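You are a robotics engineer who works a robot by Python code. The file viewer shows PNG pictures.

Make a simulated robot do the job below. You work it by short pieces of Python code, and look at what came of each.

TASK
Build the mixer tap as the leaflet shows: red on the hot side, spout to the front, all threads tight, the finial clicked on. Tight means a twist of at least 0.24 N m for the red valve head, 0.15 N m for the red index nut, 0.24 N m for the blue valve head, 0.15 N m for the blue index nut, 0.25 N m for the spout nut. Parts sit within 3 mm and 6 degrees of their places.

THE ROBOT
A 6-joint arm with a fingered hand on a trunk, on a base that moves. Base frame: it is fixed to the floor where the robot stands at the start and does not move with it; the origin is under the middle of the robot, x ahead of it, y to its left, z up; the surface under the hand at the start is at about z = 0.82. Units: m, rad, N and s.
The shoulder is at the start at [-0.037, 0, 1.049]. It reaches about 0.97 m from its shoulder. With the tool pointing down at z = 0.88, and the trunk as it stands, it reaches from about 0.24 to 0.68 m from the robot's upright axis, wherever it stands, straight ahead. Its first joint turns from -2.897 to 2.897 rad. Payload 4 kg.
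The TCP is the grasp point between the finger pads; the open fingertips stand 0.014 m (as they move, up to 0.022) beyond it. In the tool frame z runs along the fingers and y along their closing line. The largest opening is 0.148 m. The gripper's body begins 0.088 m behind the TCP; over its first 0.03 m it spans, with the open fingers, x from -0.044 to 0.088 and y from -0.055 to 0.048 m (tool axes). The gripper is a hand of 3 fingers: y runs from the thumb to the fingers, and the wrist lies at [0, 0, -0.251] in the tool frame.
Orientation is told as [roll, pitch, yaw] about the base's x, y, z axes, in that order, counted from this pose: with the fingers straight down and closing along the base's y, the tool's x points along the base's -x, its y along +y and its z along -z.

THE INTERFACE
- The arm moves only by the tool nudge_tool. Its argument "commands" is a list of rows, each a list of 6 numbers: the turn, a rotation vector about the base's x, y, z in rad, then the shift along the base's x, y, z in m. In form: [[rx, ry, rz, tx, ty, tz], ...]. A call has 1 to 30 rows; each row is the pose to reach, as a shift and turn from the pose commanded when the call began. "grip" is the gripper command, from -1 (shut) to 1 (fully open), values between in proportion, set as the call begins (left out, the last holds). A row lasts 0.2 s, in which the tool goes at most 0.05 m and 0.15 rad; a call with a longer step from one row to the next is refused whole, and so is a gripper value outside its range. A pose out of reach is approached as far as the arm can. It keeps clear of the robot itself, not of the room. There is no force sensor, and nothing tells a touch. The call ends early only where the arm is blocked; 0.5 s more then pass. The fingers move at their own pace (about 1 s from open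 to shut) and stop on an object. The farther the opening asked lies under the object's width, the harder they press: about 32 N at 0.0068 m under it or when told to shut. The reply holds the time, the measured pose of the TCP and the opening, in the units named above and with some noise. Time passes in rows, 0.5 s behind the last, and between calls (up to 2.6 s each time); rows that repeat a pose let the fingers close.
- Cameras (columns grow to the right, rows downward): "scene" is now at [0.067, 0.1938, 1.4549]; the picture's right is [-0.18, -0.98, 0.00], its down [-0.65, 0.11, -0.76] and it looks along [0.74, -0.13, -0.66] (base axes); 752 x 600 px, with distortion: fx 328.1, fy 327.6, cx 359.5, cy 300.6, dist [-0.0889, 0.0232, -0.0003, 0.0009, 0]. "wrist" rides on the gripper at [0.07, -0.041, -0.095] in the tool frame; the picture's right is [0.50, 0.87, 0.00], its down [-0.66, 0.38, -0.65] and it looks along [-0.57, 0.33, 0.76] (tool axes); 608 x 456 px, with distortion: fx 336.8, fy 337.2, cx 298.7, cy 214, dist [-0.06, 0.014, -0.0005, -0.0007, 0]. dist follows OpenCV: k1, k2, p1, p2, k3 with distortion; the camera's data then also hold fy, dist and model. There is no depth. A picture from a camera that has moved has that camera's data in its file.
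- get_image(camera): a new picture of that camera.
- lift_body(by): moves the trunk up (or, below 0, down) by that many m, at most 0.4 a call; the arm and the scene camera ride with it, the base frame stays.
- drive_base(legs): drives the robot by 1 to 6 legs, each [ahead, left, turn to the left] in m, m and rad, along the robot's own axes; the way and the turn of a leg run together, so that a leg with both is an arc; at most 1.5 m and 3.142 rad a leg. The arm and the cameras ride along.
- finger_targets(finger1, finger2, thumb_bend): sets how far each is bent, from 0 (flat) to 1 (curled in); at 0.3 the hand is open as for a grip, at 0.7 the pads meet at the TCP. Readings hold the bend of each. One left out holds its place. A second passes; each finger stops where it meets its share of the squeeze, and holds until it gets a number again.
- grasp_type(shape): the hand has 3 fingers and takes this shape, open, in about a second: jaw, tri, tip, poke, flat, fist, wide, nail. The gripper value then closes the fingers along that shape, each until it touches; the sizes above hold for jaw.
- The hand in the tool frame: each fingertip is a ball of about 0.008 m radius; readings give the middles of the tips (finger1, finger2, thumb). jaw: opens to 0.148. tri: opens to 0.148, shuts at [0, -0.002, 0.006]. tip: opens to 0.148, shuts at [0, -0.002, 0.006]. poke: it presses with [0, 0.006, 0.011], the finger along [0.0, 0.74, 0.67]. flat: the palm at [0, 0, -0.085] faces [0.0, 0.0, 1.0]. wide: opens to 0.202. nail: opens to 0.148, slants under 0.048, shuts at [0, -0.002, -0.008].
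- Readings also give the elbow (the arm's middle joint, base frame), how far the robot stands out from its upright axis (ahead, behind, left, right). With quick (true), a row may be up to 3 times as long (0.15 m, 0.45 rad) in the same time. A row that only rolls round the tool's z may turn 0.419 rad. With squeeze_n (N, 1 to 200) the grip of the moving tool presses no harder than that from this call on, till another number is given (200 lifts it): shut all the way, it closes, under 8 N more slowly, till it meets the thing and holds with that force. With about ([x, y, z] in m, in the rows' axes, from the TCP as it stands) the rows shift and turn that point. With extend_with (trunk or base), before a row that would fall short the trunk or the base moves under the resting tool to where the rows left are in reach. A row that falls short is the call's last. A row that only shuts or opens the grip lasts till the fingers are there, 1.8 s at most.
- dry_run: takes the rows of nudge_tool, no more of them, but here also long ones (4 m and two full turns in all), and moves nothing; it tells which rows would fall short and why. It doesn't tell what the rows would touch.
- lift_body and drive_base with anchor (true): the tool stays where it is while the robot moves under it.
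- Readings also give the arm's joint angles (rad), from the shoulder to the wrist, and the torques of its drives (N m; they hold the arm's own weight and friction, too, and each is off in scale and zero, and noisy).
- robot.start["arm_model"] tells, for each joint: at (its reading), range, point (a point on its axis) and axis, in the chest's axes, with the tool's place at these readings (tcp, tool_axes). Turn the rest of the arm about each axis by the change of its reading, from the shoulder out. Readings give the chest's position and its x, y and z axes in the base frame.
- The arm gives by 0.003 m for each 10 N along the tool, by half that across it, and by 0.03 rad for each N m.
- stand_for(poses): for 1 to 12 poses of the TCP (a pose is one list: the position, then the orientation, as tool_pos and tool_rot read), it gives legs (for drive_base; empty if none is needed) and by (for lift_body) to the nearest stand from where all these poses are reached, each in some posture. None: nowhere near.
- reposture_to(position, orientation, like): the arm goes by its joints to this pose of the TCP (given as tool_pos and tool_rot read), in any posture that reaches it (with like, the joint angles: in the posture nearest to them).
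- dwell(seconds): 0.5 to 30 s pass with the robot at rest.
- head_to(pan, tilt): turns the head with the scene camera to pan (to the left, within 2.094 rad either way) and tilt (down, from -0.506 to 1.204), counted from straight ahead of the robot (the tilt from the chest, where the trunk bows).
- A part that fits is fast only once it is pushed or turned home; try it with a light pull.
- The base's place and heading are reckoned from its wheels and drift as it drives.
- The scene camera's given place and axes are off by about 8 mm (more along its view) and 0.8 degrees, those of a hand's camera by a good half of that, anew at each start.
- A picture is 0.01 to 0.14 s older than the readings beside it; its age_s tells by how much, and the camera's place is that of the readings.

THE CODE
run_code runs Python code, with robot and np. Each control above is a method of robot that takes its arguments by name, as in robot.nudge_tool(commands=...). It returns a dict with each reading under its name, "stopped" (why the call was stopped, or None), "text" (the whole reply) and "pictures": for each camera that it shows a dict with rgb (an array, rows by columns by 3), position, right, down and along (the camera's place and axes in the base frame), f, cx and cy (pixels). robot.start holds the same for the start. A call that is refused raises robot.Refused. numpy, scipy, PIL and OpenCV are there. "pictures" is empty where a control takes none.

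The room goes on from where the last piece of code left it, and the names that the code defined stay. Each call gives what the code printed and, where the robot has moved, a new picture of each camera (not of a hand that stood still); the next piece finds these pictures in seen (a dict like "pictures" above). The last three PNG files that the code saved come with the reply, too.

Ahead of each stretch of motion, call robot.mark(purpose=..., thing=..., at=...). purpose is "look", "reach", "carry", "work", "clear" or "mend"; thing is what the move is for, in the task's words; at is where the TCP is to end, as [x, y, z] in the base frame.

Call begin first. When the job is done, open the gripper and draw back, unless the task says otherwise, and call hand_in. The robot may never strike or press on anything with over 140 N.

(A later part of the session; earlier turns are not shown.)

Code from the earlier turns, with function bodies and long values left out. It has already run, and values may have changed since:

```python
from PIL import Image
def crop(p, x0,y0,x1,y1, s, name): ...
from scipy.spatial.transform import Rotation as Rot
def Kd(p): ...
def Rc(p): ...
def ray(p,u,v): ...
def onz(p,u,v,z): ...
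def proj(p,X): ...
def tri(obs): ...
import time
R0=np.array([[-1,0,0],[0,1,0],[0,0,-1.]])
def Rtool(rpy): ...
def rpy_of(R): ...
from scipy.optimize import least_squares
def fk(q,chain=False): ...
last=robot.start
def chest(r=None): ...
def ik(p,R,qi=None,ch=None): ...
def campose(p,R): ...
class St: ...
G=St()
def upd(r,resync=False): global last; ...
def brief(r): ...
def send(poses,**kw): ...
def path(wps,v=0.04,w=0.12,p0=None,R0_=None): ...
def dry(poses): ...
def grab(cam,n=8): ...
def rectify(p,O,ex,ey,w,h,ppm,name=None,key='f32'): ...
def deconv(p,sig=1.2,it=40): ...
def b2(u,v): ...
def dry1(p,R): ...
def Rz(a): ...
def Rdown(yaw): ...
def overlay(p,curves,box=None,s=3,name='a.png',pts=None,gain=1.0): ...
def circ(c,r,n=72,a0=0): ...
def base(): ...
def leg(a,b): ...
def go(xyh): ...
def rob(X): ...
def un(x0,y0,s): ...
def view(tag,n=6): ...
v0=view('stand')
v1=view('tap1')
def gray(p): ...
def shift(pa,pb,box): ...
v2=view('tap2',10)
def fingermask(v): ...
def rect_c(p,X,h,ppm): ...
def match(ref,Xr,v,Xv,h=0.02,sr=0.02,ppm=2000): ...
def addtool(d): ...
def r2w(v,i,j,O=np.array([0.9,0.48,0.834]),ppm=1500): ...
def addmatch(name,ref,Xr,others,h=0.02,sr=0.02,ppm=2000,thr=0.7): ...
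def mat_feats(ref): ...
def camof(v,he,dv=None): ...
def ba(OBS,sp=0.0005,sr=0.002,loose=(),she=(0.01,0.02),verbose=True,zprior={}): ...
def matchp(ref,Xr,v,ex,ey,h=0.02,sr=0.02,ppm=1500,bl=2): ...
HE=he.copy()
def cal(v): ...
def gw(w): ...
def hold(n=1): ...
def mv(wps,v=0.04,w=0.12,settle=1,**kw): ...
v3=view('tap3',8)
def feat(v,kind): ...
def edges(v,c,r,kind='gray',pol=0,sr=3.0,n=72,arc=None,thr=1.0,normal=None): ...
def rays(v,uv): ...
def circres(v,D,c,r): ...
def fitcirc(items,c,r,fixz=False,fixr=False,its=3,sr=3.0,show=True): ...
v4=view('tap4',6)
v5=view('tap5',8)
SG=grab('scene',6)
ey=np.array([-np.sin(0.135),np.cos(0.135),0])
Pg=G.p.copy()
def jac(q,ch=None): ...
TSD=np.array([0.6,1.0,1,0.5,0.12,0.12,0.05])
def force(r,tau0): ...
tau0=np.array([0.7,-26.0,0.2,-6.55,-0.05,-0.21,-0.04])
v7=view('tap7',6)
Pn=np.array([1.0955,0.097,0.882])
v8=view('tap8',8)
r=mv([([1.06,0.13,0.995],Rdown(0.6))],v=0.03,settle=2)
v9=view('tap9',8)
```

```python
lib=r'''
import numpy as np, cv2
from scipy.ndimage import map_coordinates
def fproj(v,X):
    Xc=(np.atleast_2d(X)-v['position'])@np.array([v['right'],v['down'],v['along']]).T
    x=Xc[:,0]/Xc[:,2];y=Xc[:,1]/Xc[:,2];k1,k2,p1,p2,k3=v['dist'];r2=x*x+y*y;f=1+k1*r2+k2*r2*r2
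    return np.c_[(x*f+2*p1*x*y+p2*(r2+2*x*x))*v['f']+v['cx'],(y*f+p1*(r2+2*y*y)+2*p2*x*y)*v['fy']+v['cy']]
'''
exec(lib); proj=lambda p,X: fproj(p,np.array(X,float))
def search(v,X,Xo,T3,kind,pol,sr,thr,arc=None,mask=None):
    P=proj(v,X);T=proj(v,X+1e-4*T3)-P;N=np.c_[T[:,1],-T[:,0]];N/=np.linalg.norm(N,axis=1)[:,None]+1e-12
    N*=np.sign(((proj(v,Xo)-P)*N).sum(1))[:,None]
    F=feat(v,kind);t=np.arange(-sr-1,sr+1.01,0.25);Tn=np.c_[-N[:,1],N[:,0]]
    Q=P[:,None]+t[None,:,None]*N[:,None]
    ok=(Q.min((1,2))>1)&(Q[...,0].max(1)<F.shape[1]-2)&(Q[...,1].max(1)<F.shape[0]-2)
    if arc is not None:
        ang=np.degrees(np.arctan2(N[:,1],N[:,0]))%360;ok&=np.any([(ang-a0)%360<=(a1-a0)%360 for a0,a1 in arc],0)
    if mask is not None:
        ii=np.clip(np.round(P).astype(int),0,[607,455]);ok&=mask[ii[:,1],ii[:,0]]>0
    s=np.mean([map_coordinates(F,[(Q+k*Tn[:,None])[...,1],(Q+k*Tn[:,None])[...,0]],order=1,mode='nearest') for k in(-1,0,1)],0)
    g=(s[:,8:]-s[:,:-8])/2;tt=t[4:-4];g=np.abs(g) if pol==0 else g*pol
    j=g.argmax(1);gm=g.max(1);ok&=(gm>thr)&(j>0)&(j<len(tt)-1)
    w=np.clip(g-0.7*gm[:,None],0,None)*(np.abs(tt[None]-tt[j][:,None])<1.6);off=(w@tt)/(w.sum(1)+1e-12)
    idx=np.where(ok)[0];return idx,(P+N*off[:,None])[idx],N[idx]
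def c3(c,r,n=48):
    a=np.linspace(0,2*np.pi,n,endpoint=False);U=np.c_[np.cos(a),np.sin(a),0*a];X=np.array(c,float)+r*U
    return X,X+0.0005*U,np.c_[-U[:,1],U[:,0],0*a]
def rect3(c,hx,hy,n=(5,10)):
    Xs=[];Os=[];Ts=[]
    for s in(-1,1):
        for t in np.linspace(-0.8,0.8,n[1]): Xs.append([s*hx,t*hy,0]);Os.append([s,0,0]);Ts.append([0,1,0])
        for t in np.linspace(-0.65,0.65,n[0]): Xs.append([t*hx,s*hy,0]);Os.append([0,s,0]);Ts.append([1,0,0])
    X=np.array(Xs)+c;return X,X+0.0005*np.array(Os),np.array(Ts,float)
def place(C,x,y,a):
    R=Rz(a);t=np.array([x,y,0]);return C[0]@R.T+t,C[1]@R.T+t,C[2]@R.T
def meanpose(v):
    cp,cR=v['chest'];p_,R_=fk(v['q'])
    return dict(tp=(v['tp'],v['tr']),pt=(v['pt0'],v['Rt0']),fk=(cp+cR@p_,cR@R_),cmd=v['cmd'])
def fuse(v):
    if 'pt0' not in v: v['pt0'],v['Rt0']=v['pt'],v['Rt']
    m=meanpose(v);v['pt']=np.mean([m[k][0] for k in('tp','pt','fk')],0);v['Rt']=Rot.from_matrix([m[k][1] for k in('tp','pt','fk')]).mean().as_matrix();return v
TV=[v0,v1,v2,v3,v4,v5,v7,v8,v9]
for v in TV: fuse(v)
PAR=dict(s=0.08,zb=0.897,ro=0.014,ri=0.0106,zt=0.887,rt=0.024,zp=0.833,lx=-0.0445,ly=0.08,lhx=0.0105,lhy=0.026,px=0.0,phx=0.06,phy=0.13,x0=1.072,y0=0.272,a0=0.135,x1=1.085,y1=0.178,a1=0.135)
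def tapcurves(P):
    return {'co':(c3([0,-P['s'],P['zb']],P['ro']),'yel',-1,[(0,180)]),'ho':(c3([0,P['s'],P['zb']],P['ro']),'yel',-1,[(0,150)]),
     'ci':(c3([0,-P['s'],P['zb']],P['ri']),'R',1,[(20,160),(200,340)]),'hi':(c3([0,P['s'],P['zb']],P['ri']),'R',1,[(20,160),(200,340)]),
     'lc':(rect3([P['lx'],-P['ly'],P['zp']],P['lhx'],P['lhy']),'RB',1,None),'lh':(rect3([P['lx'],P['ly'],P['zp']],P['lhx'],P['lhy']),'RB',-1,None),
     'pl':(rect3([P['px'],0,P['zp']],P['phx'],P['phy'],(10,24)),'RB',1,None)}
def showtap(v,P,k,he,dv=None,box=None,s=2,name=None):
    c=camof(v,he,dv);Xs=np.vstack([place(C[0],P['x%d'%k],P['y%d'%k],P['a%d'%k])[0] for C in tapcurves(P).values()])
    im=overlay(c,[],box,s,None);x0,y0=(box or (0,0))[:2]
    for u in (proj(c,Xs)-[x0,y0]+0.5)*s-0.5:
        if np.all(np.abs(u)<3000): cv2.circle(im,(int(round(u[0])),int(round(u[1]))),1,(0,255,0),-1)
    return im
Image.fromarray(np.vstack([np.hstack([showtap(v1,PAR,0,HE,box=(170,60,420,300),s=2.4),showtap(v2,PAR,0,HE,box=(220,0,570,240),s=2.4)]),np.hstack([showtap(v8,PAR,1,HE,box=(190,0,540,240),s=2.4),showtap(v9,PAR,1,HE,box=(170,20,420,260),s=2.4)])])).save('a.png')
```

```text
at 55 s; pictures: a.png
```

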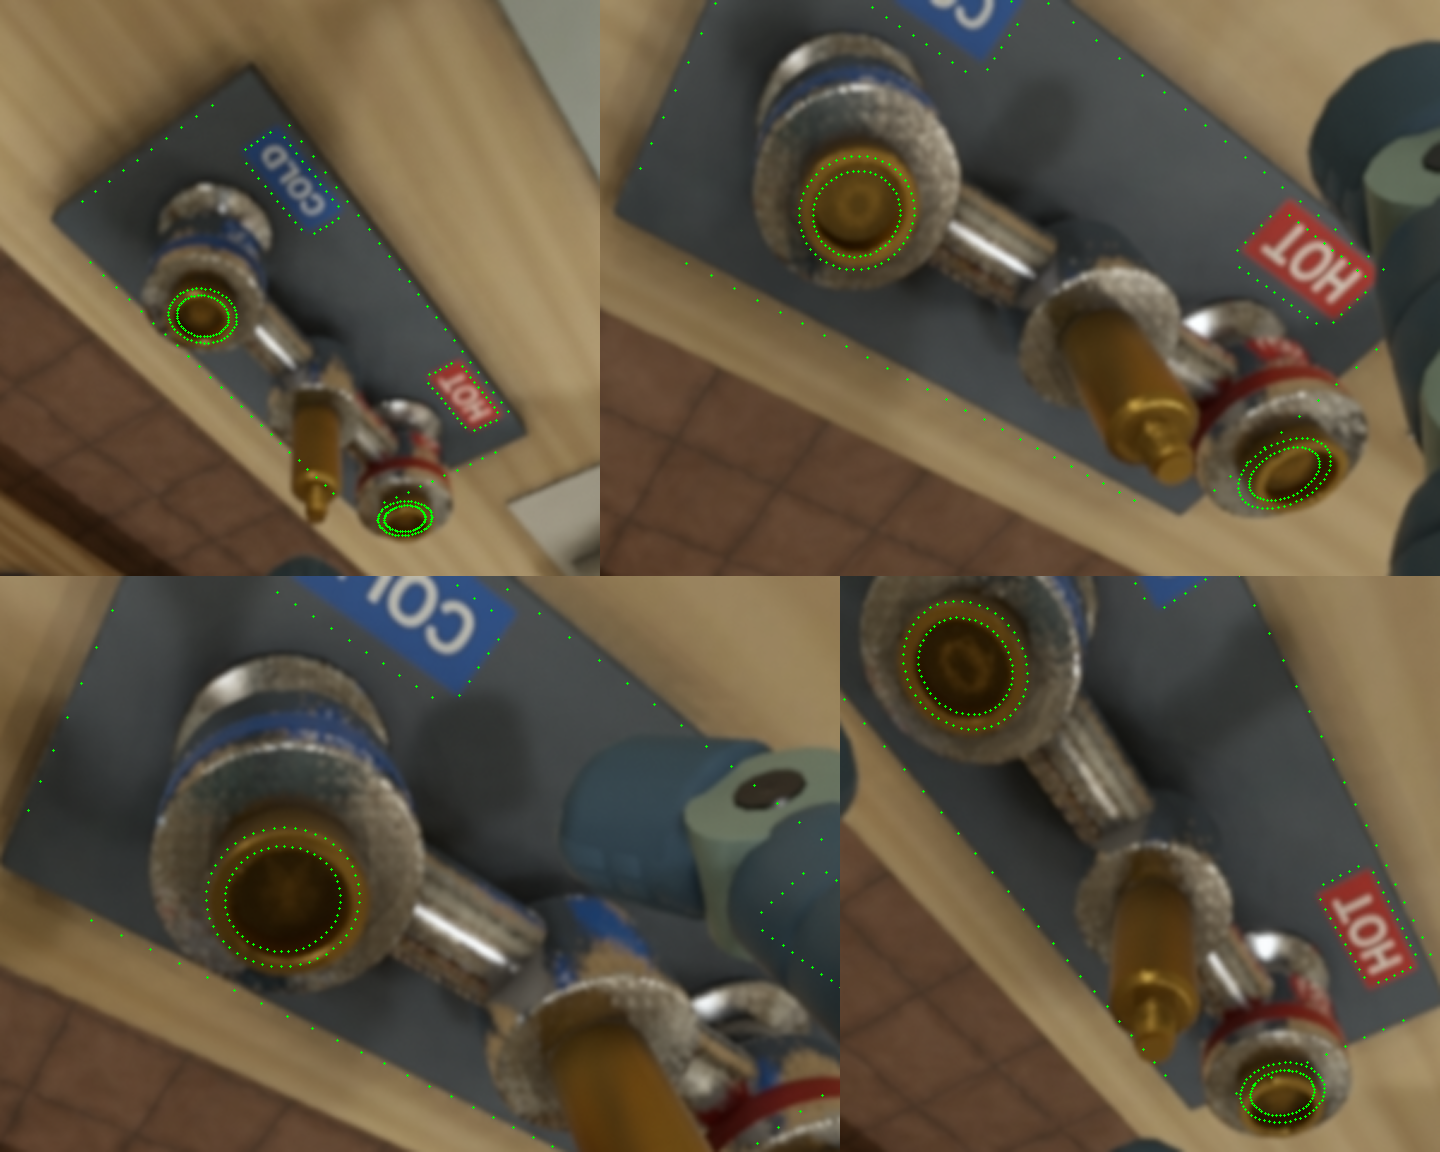

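```python
def fmask(v):
    if 'fm' in v: return v['fm']
    im=cv2.GaussianBlur(np.asarray(v.get('f32',v['rgb']),np.float32),(0,0),1.5);R,Gc,B=im[...,0],im[...,1],im[...,2]
    m=((Gc>R*1.17)&(B<Gc*1.4)&(B>Gc*0.9))|((Gc>R*1.09)&(Gc>B*1.12)&(Gc<B*1.4))
    m=cv2.morphologyEx(m.astype(np.uint8),cv2.MORPH_OPEN,np.ones((7,7),np.uint8));m=cv2.morphologyEx(m,cv2.MORPH_CLOSE,np.ones((21,21),np.uint8));m=cv2.dilate(m,np.ones((11,11),np.uint8))
    v['fm']=(1-m).astype(np.uint8);return v['fm']
PAR.update(ztab=0.821,b_o=0.,b_i=0.,b_l=0.,b_p=0.,lx=-0.045,x1=1.0855,y1=0.178)
def tapworld(P,k,cpos):
    out={}
    for n,(C,kind,pol,arc) in tapcurves(P).items():
        X,Xo,T=place(C,P['x%d'%k],P['y%d'%k],P['a%d'%k])
        if n=='pl':
            facing=((cpos-X)*(Xo-X)).sum(1)>0;X=X.copy();Xo=Xo.copy();X[facing,2]=P['ztab'];Xo[facing,2]=P['ztab']
        out[n]=(X,Xo,T,kind,pol,arc,P[{'co':'b_o','ho':'b_o','ci':'b_i','hi':'b_i','lc':'b_l','lh':'b_l','pl':'b_p'}[n]])
    return out
THR={'yel':1.5,'R':2.0,'RB':4.0,'gray':2.0,'red':1.5,'B':2,'log':1.5}
def tapba(TVk,P,he,free,srs=(6,4,2.5,2),sp=0.0007,sr_=0.0015,freehe=True,ptobs=None,DV0=None):
    P=dict(P);he=he.copy();dv=np.zeros((len(TVk),6)) if DV0 is None else DV0.copy()
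    for sr in srs:
        M=[]
        for (v,k),d in zip(TVk,dv):
            c=camof(v,he,d);m={}
            for n,(X,Xo,T,kind,pol,arc,b) in tapworld(P,k,c['position']).items():
                feat(v,kind);c['F_'+kind]=v['F_'+kind]
                idx,Q,N=search(c,X,Xo,T,kind,pol,sr,THR[kind],arc,fmask(v))
                if len(idx)>=5: m[n]=(idx,Q,N)
            M.append((m,c['position']))
        def unpack(x):
            Pn=dict(P);Pn.update(zip(free,x[:len(free)]));return Pn,(x[len(free):len(free)+6] if freehe else he),x[len(free)+6:].reshape(-1,6)
        def f(x,rep=False):
            Pn,h,d=unpack(x);res=[];hh=x[len(free):len(free)+6]
            for (v,k),dd,(m,cp_) in zip(TVk,d,M):
                c=camof({kk:v[kk] for kk in('Rt','pt','f','fy','cx','cy','dist')},h,dd);Wd=tapworld(Pn,k,cp_);rr=[]
                for n,(idx,Q,N) in m.items(): rr.append((((proj(c,Wd[n][0][idx])-Q)*N).sum(1)+Wd[n][6])/0.6)
                if rep: print(v['tag'],np.round(dd*1000,1),{n:(len(r_),round(float(np.median(np.abs(r_))*0.6),2)) for n,r_ in zip(m,rr)})
                res+=rr
            res=np.concatenate(res);res=np.sign(res)*np.sqrt(np.log1p(res**2))
            pri=[(d[:,:3]/sp).ravel(),(d[:,3:]/sr_).ravel(),(hh-HE0)/HESD]+[[Pn[b]/0.5] for b in('b_o','b_i','b_l','b_p')]
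            return np.concatenate([res]+pri)
        x0=np.r_[[P[k] for k in free],he,dv.ravel()];sc=np.array([1.0 if k.startswith('b_') else 0.001 for k in free]+[0.001]*(6+dv.size))
        s=least_squares(f,x0,x_scale=sc,max_nfev=12);P,he,dv=unpack(s.x)
    f(s.x,True);sd=np.sqrt(np.diag(np.linalg.inv(s.jac.T@s.jac)))
    print({k:(round(P[k]*(1 if k.startswith('b_') else 1000),2),round(sd[i]*(1 if k.startswith('b_') else 1000),2)) for i,k in enumerate(free)});print('he',he*1000,sd[len(free):len(free)+6]*1000)
    return P,he,dv
HE0=HE.copy();HESD=np.array([2,3,3.7,4,3,3.5])*1e-3
TVk=[(v,0) for v in(v0,v1,v2,v3,v4,v5)]+[(v,1) for v in(v7,v8,v9)]
t0=time.time()
PAR1,he1,dv1=tapba(TVk,PAR,HE,[k for k in PAR if k not in('zt','rt')],srs=(8,5,3,2))
print(time.time()-t0)
```

```text
stand [ 0.1 -0.2 -0.4  0.1  0.6 -0.4] {'co': (9, 0.52), 'ci': (37, 0.52), 'hi': (42, 0.17), 'lc': (30, 0.09), 'lh': (30, 0.16), 'pl': (43, 0.09)}
tap1 [-0.5  0.5  0.4 -0.3  0.7  0.5] {'co': (13, 0.46), 'ci': (40, 0.35), 'hi': (42, 0.26), 'lc': (30, 0.1), 'lh': (30, 0.14), 'pl': (55, 0.16)}
tap2 [ 0.5  0.1  0.   1.5 -0.4 -0.2] {'co': (10, 0.65), 'ci': (37, 0.3), 'hi': (41, 0.18), 'lc': (9, 0.12), 'lh': (30, 0.21), 'pl': (44, 0.1)}
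tap3 [ 0.8 -0.3 -0.1  2.2 -2.1  0.2] {'ci': (38, 0.24), 'hi': (11, 0.07), 'lc': (15, 0.15), 'pl': (36, 0.22)}
tap4 [-0.4 -0.   0.2 -3.1  1.4  0.2] {'co': (10, 0.75), 'ci': (23, 0.63), 'lc': (16, 0.15), 'pl': (20, 0.18)}
tap5 [-0.5 -0.1  0.1 -2.9  1.6 -0.2] {'co': (12, 1.03), 'ci': (24, 0.71), 'lc': (16, 0.17), 'pl': (25, 0.1)}
tap7 [-0.2  0.1 -0.  -2.2  2.1  0.2] {'co': (8, 1.26), 'ci': (18, 0.4), 'lc': (19, 0.15), 'pl': (27, 0.13)}
tap8 [ 0.2 -0.1 -0.5  2.8 -2.6  0.4] {'ci': (38, 0.22), 'hi': (23, 0.21), 'lc': (16, 0.24), 'pl': (37, 0.16)}
tap9 [-0.   0.1  0.3  1.1 -0.2 -0.6] {'ci': (37, 0.15), 'hi': (38, 0.16), 'lc': (11, 0.23), 'lh': (30, 0.14), 'pl': (46, 0.09)}
{'s': (np.float64(80.89), np.float64(0.29)), 'zb': (np.float64(902.88), np.float64(3.73)), 'ro': (np.float64(16.07), np.float64(0.16)), 'ri': (np.float64(10.79), np.float64(0.06)), 'zp': (np.float64(833.85), np.float64(3.77)), 'lx': (np.float64(-45.24), np.float64(0.17)), 'ly': (np.float64(80.55), np.float64(0.28)), 'lhx': (np.float64(10.09), np.float64(0.06)), 'lhy': (np.float64(24.85), np.float64(0.12)), 'px': (np.float64(-0.02), np.float64(0.16)), 'phx': (np.float64(60.8), np.float64(0.25)), 'phy': (np.float64(131.37), np.float64(0.45)), 'x0': (np.float64(1069.28), np.float64(1.22)), 'y0': (np.float64(273.08), np.float64(1.41)), 'a0': (np.float64(134.38), np.float64(2.92)), 'x1': (np.float64(1083.93), np.float64(1.2)), 'y1': (np.float64(180.76), np.float64(1.36)), 'a1': (np.float64(119.2), np.float64(2.99)), 'ztab': (np.float64(819.97), np.float64(3.8)), 'b_o': (np.float64(-0.87), np.float64(0.25)), 'b_i': (np.float64(-0.38), np.float64(0.08)), 'b_l': (np.float64(0.38), np.float64(0.08)), 'b_p': (np.float64(-1.02), np.float64(0.17))}
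he [-11.9076   7.7342   0.4887   1.3273   7.3017 -10.7623] [0.993  1.0992 3.697  1.3797 2.0052 2.3138]
87.81060838699341
at 55 s; pictures: none, as the robot has not moved
```

```python
HE=he1.copy();PAR=PAR1
def toolcam(v):
    d=dict(v);d['Rt']=np.eye(3);d['pt']=np.zeros(3);return camof(d,HE)
tc=toolcam(v5)
def onplane(c,u,w,n,d0):
    o,r=ray(c,u,w);return o+r*(d0-o@n)/(r@n)
for nm,pts in dict(w44=[(188,133),(45,155)],w85=[(117,103)],open=[(17,54)]).items():
    for u,w in pts:
        X=onplane(tc,u,w,np.array([1.,0,0]),0.0115);print(nm,'R',-X[1],'z',X[2])
c0=cal(v0)
parts0={'seat1':(382,160,.830),'seat2':(377,200,.830),'cu1':(262,191,.825),'cu2':(370,115,.825),'bk1':(447,152,.826),'bk2':(531,152,.83),'rnut':(298,206,.836),'cross1':(304,153,.838),'shroud1':(441,198,.823),'finial':(513,205,.845),'spouthub':(443,104,.823),'spnut':(387,25,.84),'rhead':(243,68,.83),'jump1':(520,28,.83)}
for n,(u,w,z) in parts0.items(): print(n,onz(c0,u,w,z))
im=rectify(deconv(c0,1.1,20),np.array([0.48,0.33,0.825]),np.array([1.,0,0]),np.array([0,-1.,0]),0.5,0.4,2500)
for x in np.arange(0.5,0.98,0.05): cv2.putText(im,'%.2f'%x,(int((x-0.48)*2500)-20,14),0,0.5,(255,255,255),1);cv2.line(im,(int((x-0.48)*2500),18),(int((x-0.48)*2500),30),(255,255,255))
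for y in np.arange(-0.05,0.33,0.05): cv2.putText(im,'%.2f'%y,(14,int((0.33-y)*2500)+5),0,0.5,(255,255,255),1);cv2.line(im,(0,int((0.33-y)*2500)),(12,int((0.33-y)*2500)),(255,255,255))
Image.fromarray(im).save('a.png')
```

```text
w44 R 0.03660520573076018 z -0.019631902105123306
w44 R 0.05539313626464875 z -0.045689828689467187
w85 R 0.053168759816439606 z -0.021165864086483382
open R 0.0745743985305801 z -0.020612132665530122
seat1 [0.6922 0.1511 0.83  ]
seat2 [0.6799 0.2169 0.83  ]
cu1 [0.8452 0.2274 0.825 ]
cu2 [0.7232 0.0946 0.825 ]
bk1 [0.6092 0.1291 0.826 ]
bk2 [0.4998 0.1103 0.83  ]
rnut [0.7918 0.2388 0.836 ]
cross1 [0.796  0.1504 0.838 ]
shroud1 [0.5842 0.2053 0.823 ]
finial [0.4889 0.1871 0.845 ]
spouthub [0.6393 0.0688 0.823 ]
spnut [ 0.7356 -0.0066  0.84  ]
rhead [0.8768 0.0583 0.83  ]
jump1 [ 0.5951 -0.0242  0.83  ]
at 55 s; pictures: a.png
```

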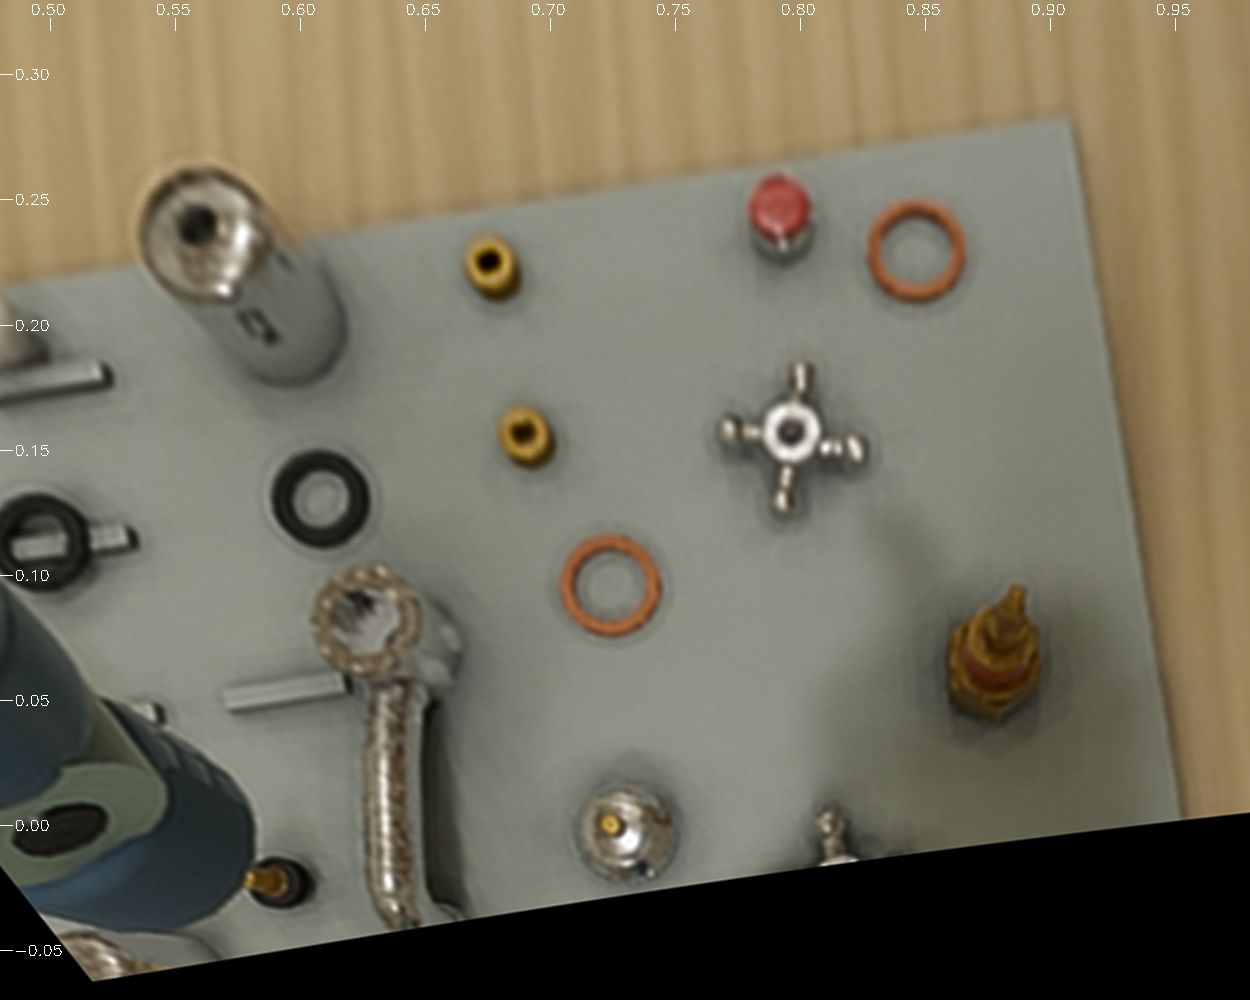

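```python
_view=view
def view(tag,n=6):
    d=fuse(_view(tag,n));return d
YW=0.64
robot.mark(purpose='reach',thing='valve seat',at=[0.692,0.151,0.837])
r=mv([([0.95,0.14,0.99],Rdown(YW)),([0.692,0.151,0.905],Rdown(YW))],v=0.04,settle=2,grip=gw(0.042));s1a=view('s1a',8)
r=mv([([0.692,0.151,0.865],None)],v=0.02,settle=2);s1b=view('s1b',8);print(last['fingertips'])
ca,cb_=cal(s1a),cal(s1b)
def zoomat(c,X,half=40,s=6,curves=(),dec=True,gain=1.0):
    u=proj(c,X)[0];x0=int(np.clip(u[0]-half,0,608-2*half));y0=int(np.clip(u[1]-half,0,456-2*half))
    cc=deconv(c,1.1,20) if dec else c
    return overlay(cc,list(curves),(x0,y0,x0+2*half,y0+2*half),s,None,gain=gain),(x0,y0)
def save(ims,name='a.png'):
    h=max(i.shape[0] for i in ims);Image.fromarray(np.hstack([np.pad(i,((0,h-i.shape[0]),(0,0),(0,0))) for i in ims])).save(name)
X=np.array([0.692,0.151,0.828])
(i1,o1),(i2,o2)=zoomat(ca,X,40,7),zoomat(cb_,X,40,7);print(o1,o2);save([i1,i2])
```

```text
p [0.6914 0.152  0.9055] rpy [0.002 0.    0.639] w 0.0418 q [-0.2   0.82  0.    1.48 -0.02  0.77 -0.31] stop None t 57.2
p [0.6917 0.1516 0.865 ] rpy [0.004 0.    0.639] w 0.0418 q [-0.2   0.89  0.    1.48 -0.02  0.7  -0.31] stop None t 58.1
[[0.0249, 0.0141, 0.006], [-0.025, 0.0151, 0.0059], [-0.0002, -0.0292, 0.006]]
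(253, 53) (254, 90)
at 58 s; pictures: scene, wrist, a.png
```

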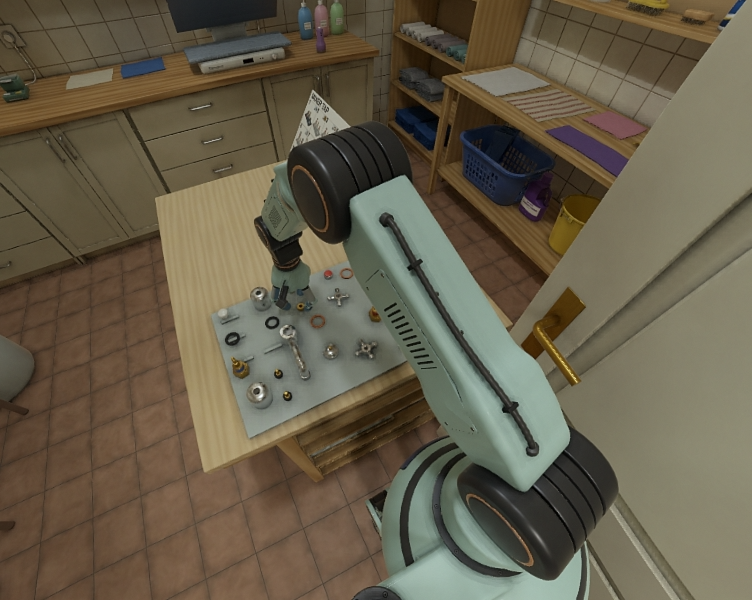

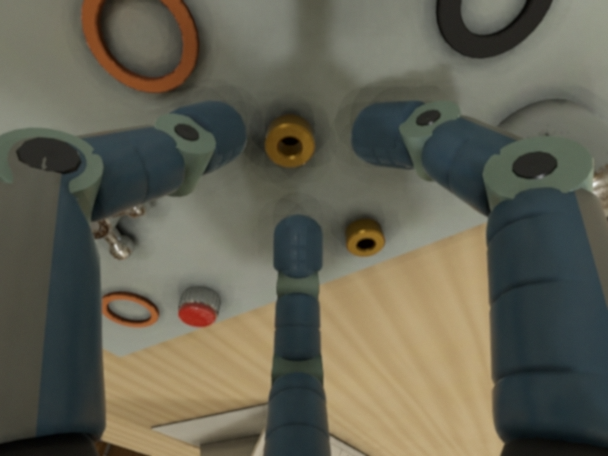

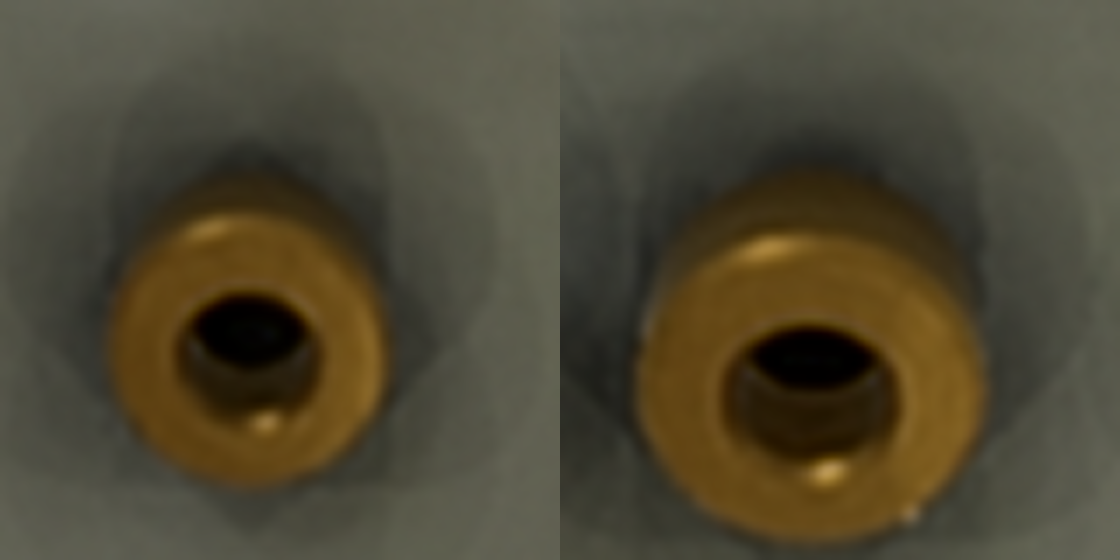

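```python
def fitmodel(views,P,curves,free,srs=(5,3,2),sp=0.0004,sr_=0.001,verbose=True,prior=None,usemask=True):
    """views: raw views (uncalibrated); curves(P)-> dict name:(C,kind,pol,arc)"""
    P=dict(P);nv=len(views);dv=np.zeros((nv,6));prior=prior or {}
    small=[{kk:v[kk] for kk in('Rt','pt','f','fy','cx','cy','dist')} for v in views]
    for sr in srs:
        M=[]
        for v,d in zip(views,dv):
            c=camof(v,HE,d);m={}
            for n,(C,kind,pol,arc) in curves(P).items():
                feat(v,kind);c['F_'+kind]=v['F_'+kind]
                idx,Q,N=search(c,*C,kind,pol,sr,THR[kind],arc,fmask(v) if usemask else None)
                if len(idx)>=4: m[n]=(idx,Q,N)
            M.append(m)
        def f(x,rep=False):
            Pn=dict(P);Pn.update(zip(free,x[:len(free)]));d=x[len(free):].reshape(-1,6) if nv>1 else np.zeros((1,6));Cs=curves(Pn);res=[]
            for v,sm,dd,m in zip(views,small,d,M):
                c=camof(sm,HE,dd);rr=[(((proj(c,Cs[n][0][0][idx])-Q)*N).sum(1))/0.6 for n,(idx,Q,N) in m.items()];res+=rr
                if rep: print('  ',v['tag'],np.round(dd*1000,1) if nv>1 else '',{n:(len(r_),round(float(np.median(np.abs(r_))*0.6),2)) for n,r_ in zip(m,rr)})
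            res=np.concatenate(res);res=np.sign(res)*np.sqrt(np.log1p(res**2))
            return np.concatenate([res,(d[:,:3]/sp).ravel(),(d[:,3:]/sr_).ravel(),[(Pn[k]-prior[k][0])/prior[k][1] for k in prior],[(Pn[k]-P[k])/0.05 for k in free]])
        x0=np.r_[[P[k] for k in free],dv.ravel() if nv>1 else []]
        s=least_squares(f,x0,x_scale=0.001,max_nfev=20);P.update(zip(free,map(float,s.x[:len(free)])))
        if nv>1: dv=s.x[len(free):].reshape(-1,6)
    if verbose:
        f(s.x,True);sd=np.sqrt(np.diag(np.linalg.inv(s.jac.T@s.jac)));print(' '.join('%s=%.2f(%.2f)'%(k,P[k]*1000,sd[i]*1000) for i,k in enumerate(free)))
    return P,dv
def showfit(views,P,curves,dv=None,half=40,s=6,X=None,dec=True,gain=1.0):
    ims=[]
    for k,v in enumerate(views):
        c=camof(v,HE,None if dv is None else dv[k]);Cs=[np.vstack([C[0][0],C[0][0][:1]]) for C in curves(P).values()]
        ims.append(zoomat(c,np.vstack(Cs).mean(0) if X is None else X,half,s,Cs,dec,gain)[0])
    return ims
def seatc(P):
    x,y=P['x'],P['y']
    return {'top':(c3([x,y,P['z']+P['h']],P['ro']),'yel',-1,[(0,180)]),'hole':(c3([x,y,P['z']+P['h']],P['ri']),'R',1,None),'bot':(c3([x,y,P['z']],P['ro']),'yel',-1,[(200,340)])}
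X=tri([(ca,*un(253,53,7)(250,358)),(cb_,*un(254,90,7)(812-560,397))]);print(X)
X=X[0]
Ps,dv=fitmodel([s1a,s1b],dict(x=X[0],y=X[1],z=X[2]-0.01,h=0.01,ro=0.01,ri=0.005),seatc,['x','y','z','h','ro','ri'])
save(showfit([s1a,s1b],Ps,seatc,dv))
def ringc(P):
    x,y=P['x'],P['y'];k=P.get('kind','red');pol=P.get('pol',-1)
    return {'top':(c3([x,y,P['z']+P['h']],P['ro']),k,pol,[(10,170)]),'bot':(c3([x,y,P['z']],P['ro']),k,pol,[(190,350)]),'it':(c3([x,y,P['z']+P['h']],P['ri']),k,-pol,[(190,350)]),'ib':(c3([x,y,P['z']],P['ri']),k,-pol,[(10,170)])}
Pc1,dv=fitmodel([v0,s1a,s1b],dict(x=0.8452,y=0.2274,z=0.823,h=0.003,ro=0.02,ri=0.0152),ringc,['x','y','z','h','ro','ri'],srs=(6,4,2))
Pc2,dv=fitmodel([v0,s1a,s1b],dict(x=0.7232,y=0.0946,z=0.823,h=0.003,ro=0.02,ri=0.0152),ringc,['x','y','z','h','ro','ri'],srs=(8,4,2))
```

```text
(array([0.6942, 0.1503, 0.8407]), [array([ 0.6, -0. ]), array([-0.8,  0. ])])
   s1a [-0.3 -0.  -0.   0.   0.1 -0. ] {'top': (25, 0.31), 'hole': (48, 0.27), 'bot': (19, 0.38)}
   s1b [ 0.3  0.   0.   0.1 -0.1  0. ] {'top': (25, 0.22), 'hole': (46, 0.57), 'bot': (18, 0.13)}
x=693.81(0.71) y=149.37(1.35) z=834.31(3.24) h=8.84(0.39) ro=9.41(0.22) ri=4.65(0.11)
   stand [-0.1  0.5  0.4  1.4  0.1  0.2] {'top': (22, 0.03), 'bot': (22, 0.12), 'it': (22, 0.09), 'ib': (22, 0.11)}
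   s1a [-0.2 -0.  -0.2 -0.1  0.4  0.1] {'top': (23, 0.08), 'bot': (22, 0.07), 'it': (22, 0.14), 'ib': (23, 0.18)}
   s1b [ 0.3 -0.5 -0.2 -0.3  0.4 -0.6] {'top': (21, 0.15), 'bot': (21, 0.1), 'it': (22, 0.06), 'ib': (24, 0.12)}
x=845.98(0.55) y=225.76(0.55) z=831.27(0.61) h=1.86(0.17) ro=19.38(0.11) ri=13.98(0.10)
   stand [ 0.2  0.8  0.4  1.7 -0.  -0.6] {'top': (21, 0.15), 'bot': (21, 0.08), 'it': (21, 0.05), 'ib': (21, 0.12)}
   s1a [-0.3 -0.1 -0.2  0.   0.2 -0.1] {'top': (22, 0.06), 'ib': (22, 0.12)}
   s1b [ 0.2 -0.6 -0.2 -0.1  0.2 -0.1] {'top': (23, 0.2), 'it': (10, 0.31), 'ib': (23, 0.21)}
x=726.12(0.31) y=94.49(0.27) z=831.71(0.68) h=1.14(0.21) ro=19.73(0.10) ri=14.05(0.08)
at 58 s; pictures: a.png
```

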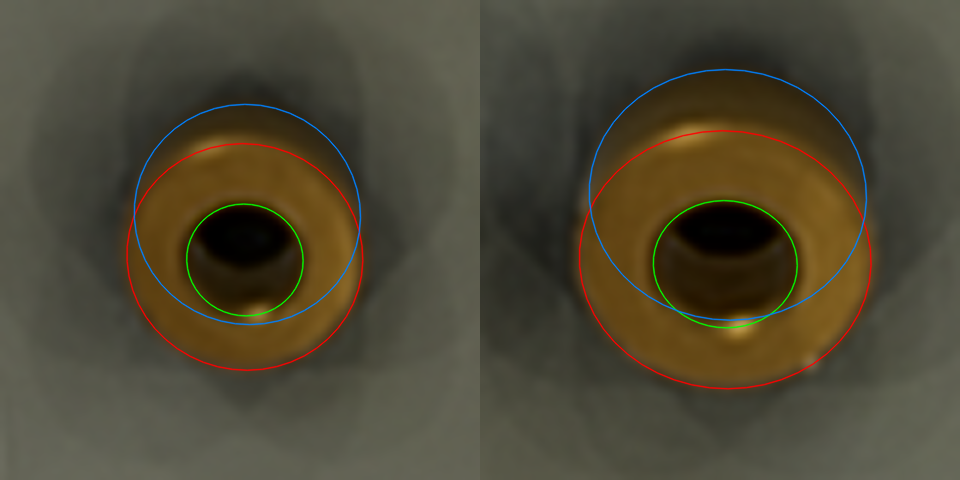

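```python
ZM=0.8315
Ps,dv=fitmodel([s1b],dict(Ps,z=ZM,ro=0.0096,ri=0.0048,h=0.009),seatc,['x','y','h','ro','ri'])
off=G.p-s1b['pt'];print('cmd-actual',off*1000)
tgt=np.array([Ps['x'],Ps['y'],0.852])+[off[0],off[1],0]
r=mv([(tgt,None)],v=0.008,settle=1,grip=gw(0.034));tau0=np.array(r['joint torques']);print(tau0)
for z in np.arange(0.849,0.834,-0.002):
    r=send([(np.r_[tgt[:2],z],G.R)]);F=force(r,tau0);print(round(z,4),r['tool_pos'],F,r['width'])
    if F[2]<-4: break
s1c=view('s1c',6);print(s1c['pt'],last['fingertips'])
```

```text
s1b  {'top': (25, 0.13), 'hole': (48, 0.51), 'bot': (17, 0.15)}
x=694.31(0.08) y=150.95(0.13) h=8.04(0.33) ro=9.91(0.09) ri=4.56(0.06)
cmd-actual [-0.1236 -0.5321  0.5918]
p [0.6953 0.1496 0.8501] rpy [0.004 0.    0.639] w 0.0339 q [-0.19  0.91  0.    1.48 -0.02  0.68 -0.31] stop None t 59.1
[ -0.45 -24.66   0.45  -4.99  -0.03  -0.07  -0.03]
0.849 [0.6961, 0.1481, 0.848] [ 0.137   0.3755 -0.6566] 0.0338
0.847 [0.696, 0.1506, 0.8456] [ 0.2284  0.2357 -0.4963] 0.0338
0.845 [0.6951, 0.1491, 0.8441] [-0.1611  0.135  -0.8824] 0.0338
0.843 [0.695, 0.1491, 0.8436] [-0.1498  0.6353 -4.898 ] 0.0338
[0.6955 0.1499 0.8435] [[0.0215, 0.0117, 0.0059], [-0.0208, 0.0113, 0.0062], [-0.0007, -0.0252, 0.0052]]
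at 61 s; pictures: scene, wrist
```

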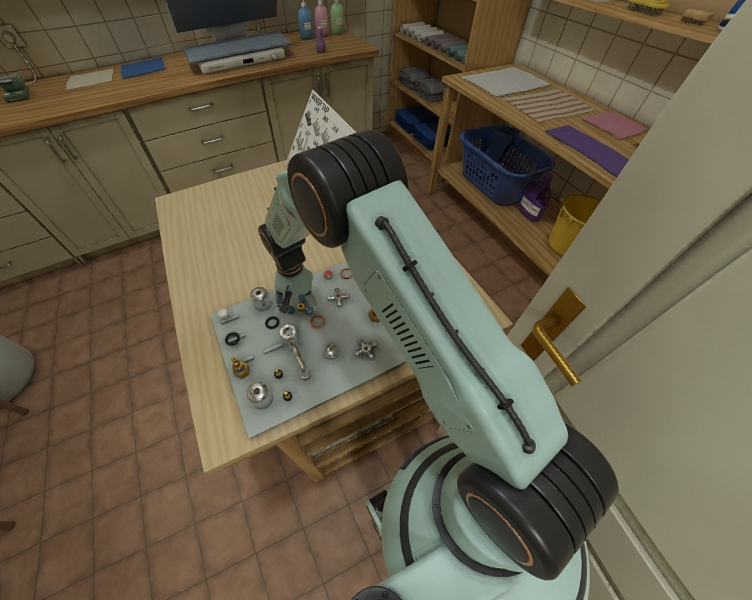

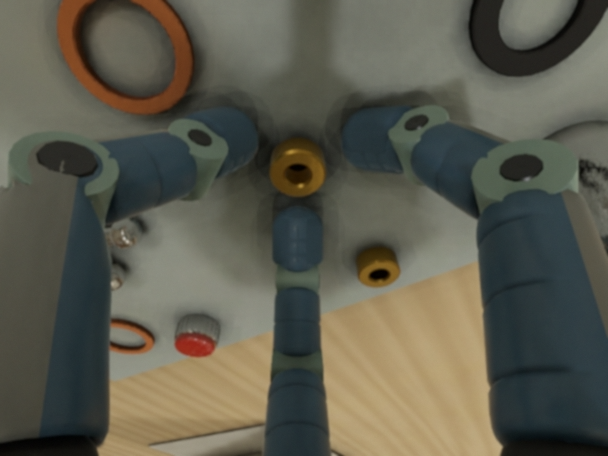

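```python
ZT=0.8447 # commanded z at which jaw tips touch the mat
r=send([(np.r_[G.p[:2],ZT+0.0015],G.R)])
r=send(hold(1),grip=-1,squeeze_n=7);print(brief(r),r['fingertips'],r['bend'])
s1d=view('s1d',4)
robot.mark(purpose='carry',thing='valve seat',at=[1.074,0.261,0.918])
r=mv([(G.p+[0,0,0.016],None,0.008),(G.p+[0.01,0,0.05],None,0.02)],settle=0);print(r['fingertips'])
s1e=view('s1e',6)
save([zoomat(cal(v),v['pt']+[0,0,-0.008],70,4)[0] for v in(s1d,s1e)])
```

```text
p [0.6946 0.1506 0.8455] rpy [0.004 0.    0.639] w 0.0147 q [-0.19  0.92  0.    1.48 -0.02  0.67 -0.31] stop None t 63.3 [[0.0131, 0.0074, 0.0059], [-0.0139, 0.0088, 0.0051], [0.0, -0.0156, 0.0061]] [0.66, 0.66, 0.66]
p [0.7065 0.1502 0.8957] rpy [0.004 0.    0.639] w 0.0146 q [-0.18  0.82  0.    1.52 -0.02  0.74 -0.34] stop None t 64.6
[[0.0131, 0.0074, 0.0059], [-0.0136, 0.0079, 0.0056], [0.0, -0.0156, 0.0061]]
at 65 s; pictures: scene, wrist, a.png
```

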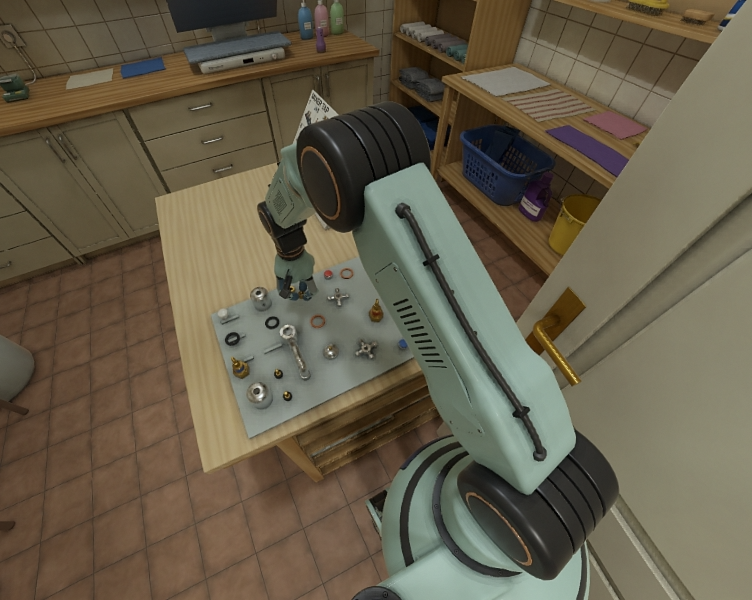

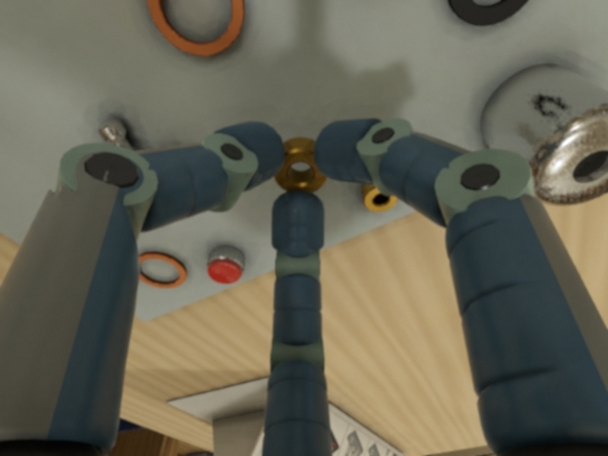

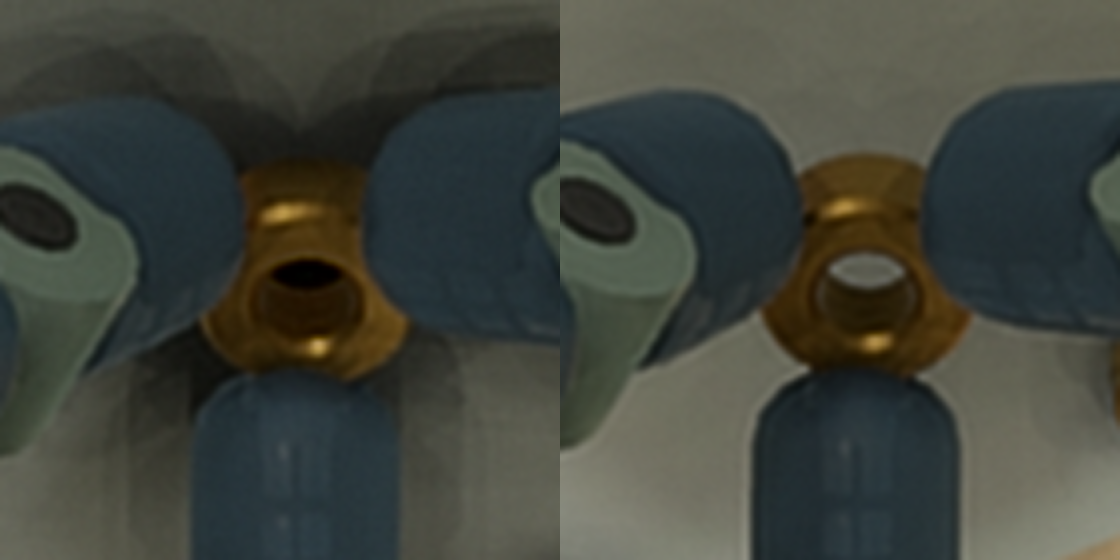

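```python
def intool(v):
    d=dict(v);d['Rt']=R0.copy();d['pt']=np.zeros(3);return d   # frame: world-like axes at yaw 0, origin TCP
def heldseat(P):
    x,y=P['x'],P['y']
    return {'top':(c3([x,y,P['z']+P['h']],P['ro']),'yel',-1,[(15,60),(120,165)]),'hole':(c3([x,y,P['z']+P['h']],P['ri']),'R',1,[(190,350),(0,40),(140,180)]),'bot':(c3([x,y,P['z']],P['ro']),'yel',-1,[(240,300)])}
Pt,_=fitmodel([s1c],dict(Ps,z=0.8305),seatc,['x','y','h','ro','ri']);print((np.array([Pt['x'],Pt['y'],Pt['z']])-s1c['pt'])*1000)
for v in(s1d,s1e):
    Ph,_=fitmodel([intool(v)],dict(Pt,x=0,y=0,z=-0.015),heldseat,['x','y','z','h'],usemask=False,srs=(4,2))
save(showfit([intool(s1e)],Ph,heldseat,half=50))
```

```text
s1c  {'top': (25, 0.27), 'hole': (41, 0.31), 'bot': (18, 0.12)}
x=694.57(0.07) y=150.36(0.12) h=7.94(0.23) ro=10.03(0.08) ri=4.39(0.05)
[ -0.8879   0.4192 -12.9771]
   s1d  {'top': (9, 0.23), 'hole': (21, 0.29), 'bot': (9, 0.17)}
x=-0.88(0.46) y=1.46(0.29) z=-13.19(1.03) h=7.83(0.30)
   s1e  {'top': (6, 0.32), 'hole': (14, 0.24), 'bot': (9, 0.75)}
x=-0.85(0.72) y=0.74(0.40) z=-12.10(1.56) h=6.85(0.58)
at 65 s; pictures: a.png
```

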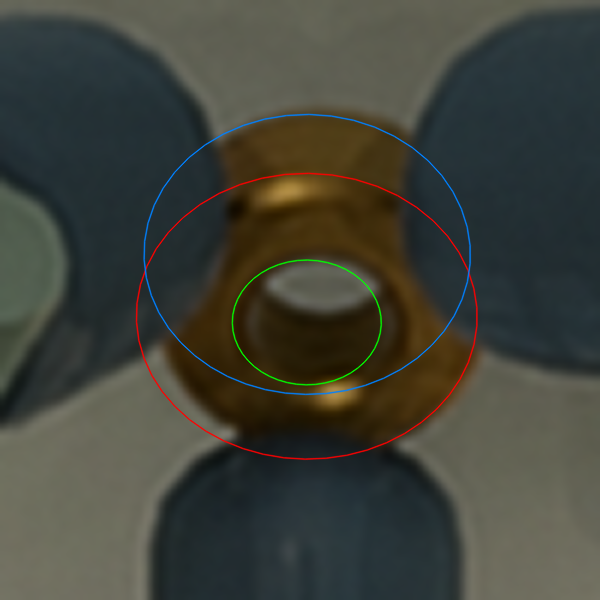

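```python
r=mv([([0.80,0.14,0.965],None,0.03),([1.04,0.105,0.965],None,0.035),([1.0935,0.1005,0.95],None,0.02)],settle=2);p1a=view('p1a',8)
r=mv([([1.0935,0.1005,0.927],None,0.012)],settle=2);p1b=view('p1b',8)
save([zoomat(cal(v),[1.0935,0.1005,0.903],70,5,[circ([1.0935,0.1005,0.903],0.0108),circ([1.0935,0.1005,0.903],0.0145)],gain=1.3)[0] for v in(p1a,p1b)])
```

```text
p [1.0943 0.1007 0.9496] rpy [0.004 0.    0.639] w 0.0002 q [ 0.54  0.68  0.    1.63  0.05  0.77 -1.1 ] stop None t 68.3
p [1.0958 0.0998 0.9268] rpy [0.004 0.    0.639] w 0.0002 q [ 0.54  0.72  0.    1.64  0.05  0.73 -1.1 ] stop None t 69.4
at 69 s; pictures: scene, wrist, a.png
```

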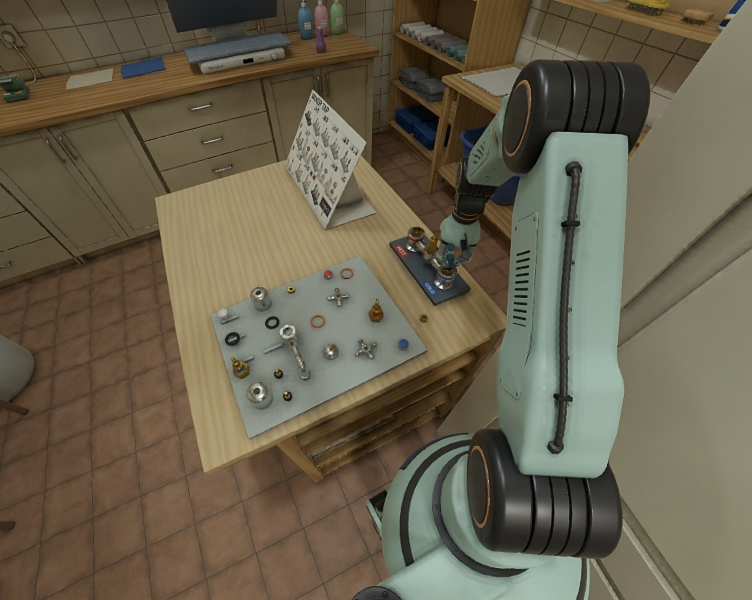

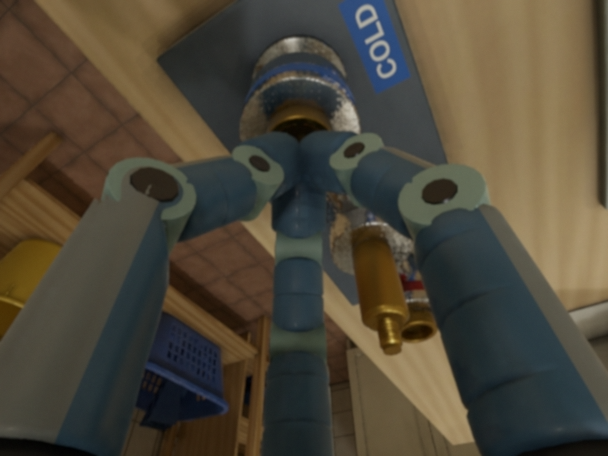

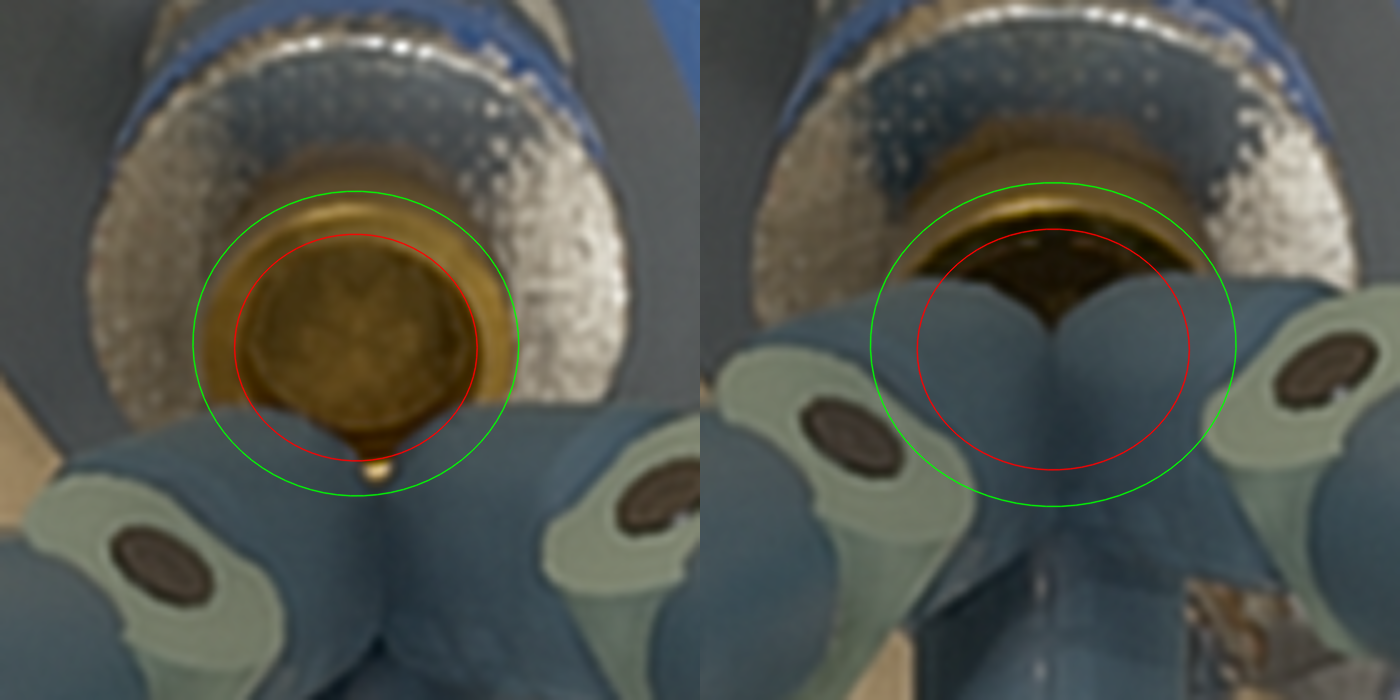

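```python
S7=grab('scene',8)
crop(S7,395,295,455,345,12,'a.png')
for n,(u,w,z) in dict(cu1=(346.5,273.5,.832),cu2=(317.5,321.5,.832),seat=(423.7,318.3,.832),rhead=(376.5,314,.835)).items(): print(n,onz(S7,u,w,z))
print(Pc1,Pc2)
```

```text
cu1 [0.8563 0.2129 0.832 ]
cu2 [0.7356 0.0823 0.832 ]
seat [1.0005 0.0013 0.832 ]
rhead [0.8877 0.0525 0.835 ]
{'x': 0.8459787790800032, 'y': 0.22576276109561585, 'z': 0.8312666275632383, 'h': 0.0018550463220896797, 'ro': 0.019377018150080264, 'ri': 0.013976614391294703} {'x': 0.7261200284886213, 'y': 0.09448581886555693, 'z': 0.831713719948424, 'h': 0.0011383819252717344, 'ro': 0.019730540363584285, 'ri': 0.014050027154585707}
at 69 s; pictures: a.png
```

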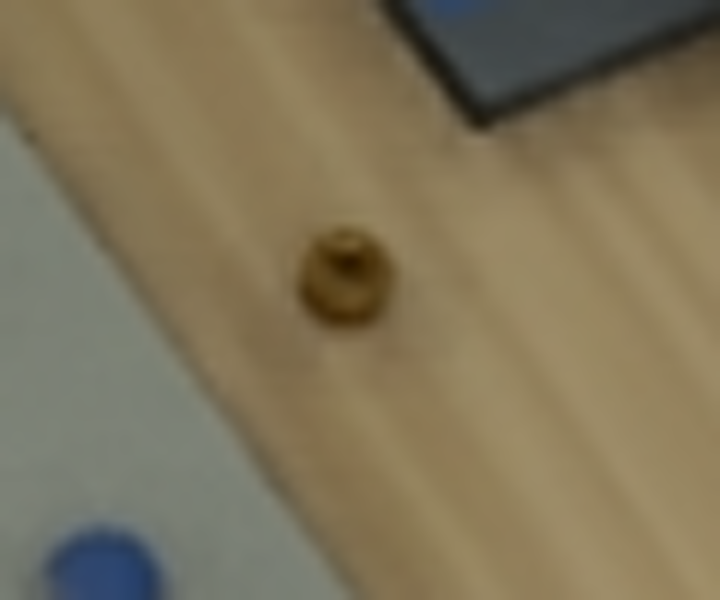

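```python
robot.mark(purpose='mend',thing='valve seat that slipped',at=[0.99,0.013,0.84])
r=mv([([1.075,0.085,0.95],None,0.03),([0.99,0.013,0.925],None,0.035)],settle=0,grip=gw(0.06))
r=robot.grasp_type(shape='nail');upd(r);print(r['fingertips'],r['bend'],r['width'])
n0=view('n0',6)
r=mv([([0.99,0.013,0.87],None,0.015)],settle=3,grip=gw(0.032),squeeze_n=5);print(r['fingertips'],r['bend'],r['width'])
n1=view('n1',8)
save([zoomat(cal(n1),n1['pt']+[0,0,-0.015],110,4,gain=1.3)[0]])
```

```text
p [0.9921 0.0108 0.926 ] rpy [ 0.004 -0.002  0.639] w 0.0600 q [ 0.4   0.51  0.    2.09  0.06  0.48 -0.97] stop None t 71.1
[[0.0706, 0.0401, 0.0063], [-0.0708, 0.0389, 0.0065], [0.0001, -0.082, 0.0067]] [0.31, 0.3, 0.32] 0.1429
p [0.9905 0.0115 0.8695] rpy [0.004 0.    0.639] w 0.0465 q [ 0.4   0.64  0.    2.07  0.08  0.36 -0.99] stop None t 73.9
[[0.0226, 0.0129, -0.008], [-0.0223, 0.0139, -0.0081], [0.001, -0.0286, -0.0078]] [0.65, 0.65, 0.47] 0.0465
at 74 s; pictures: scene, wrist, a.png
```

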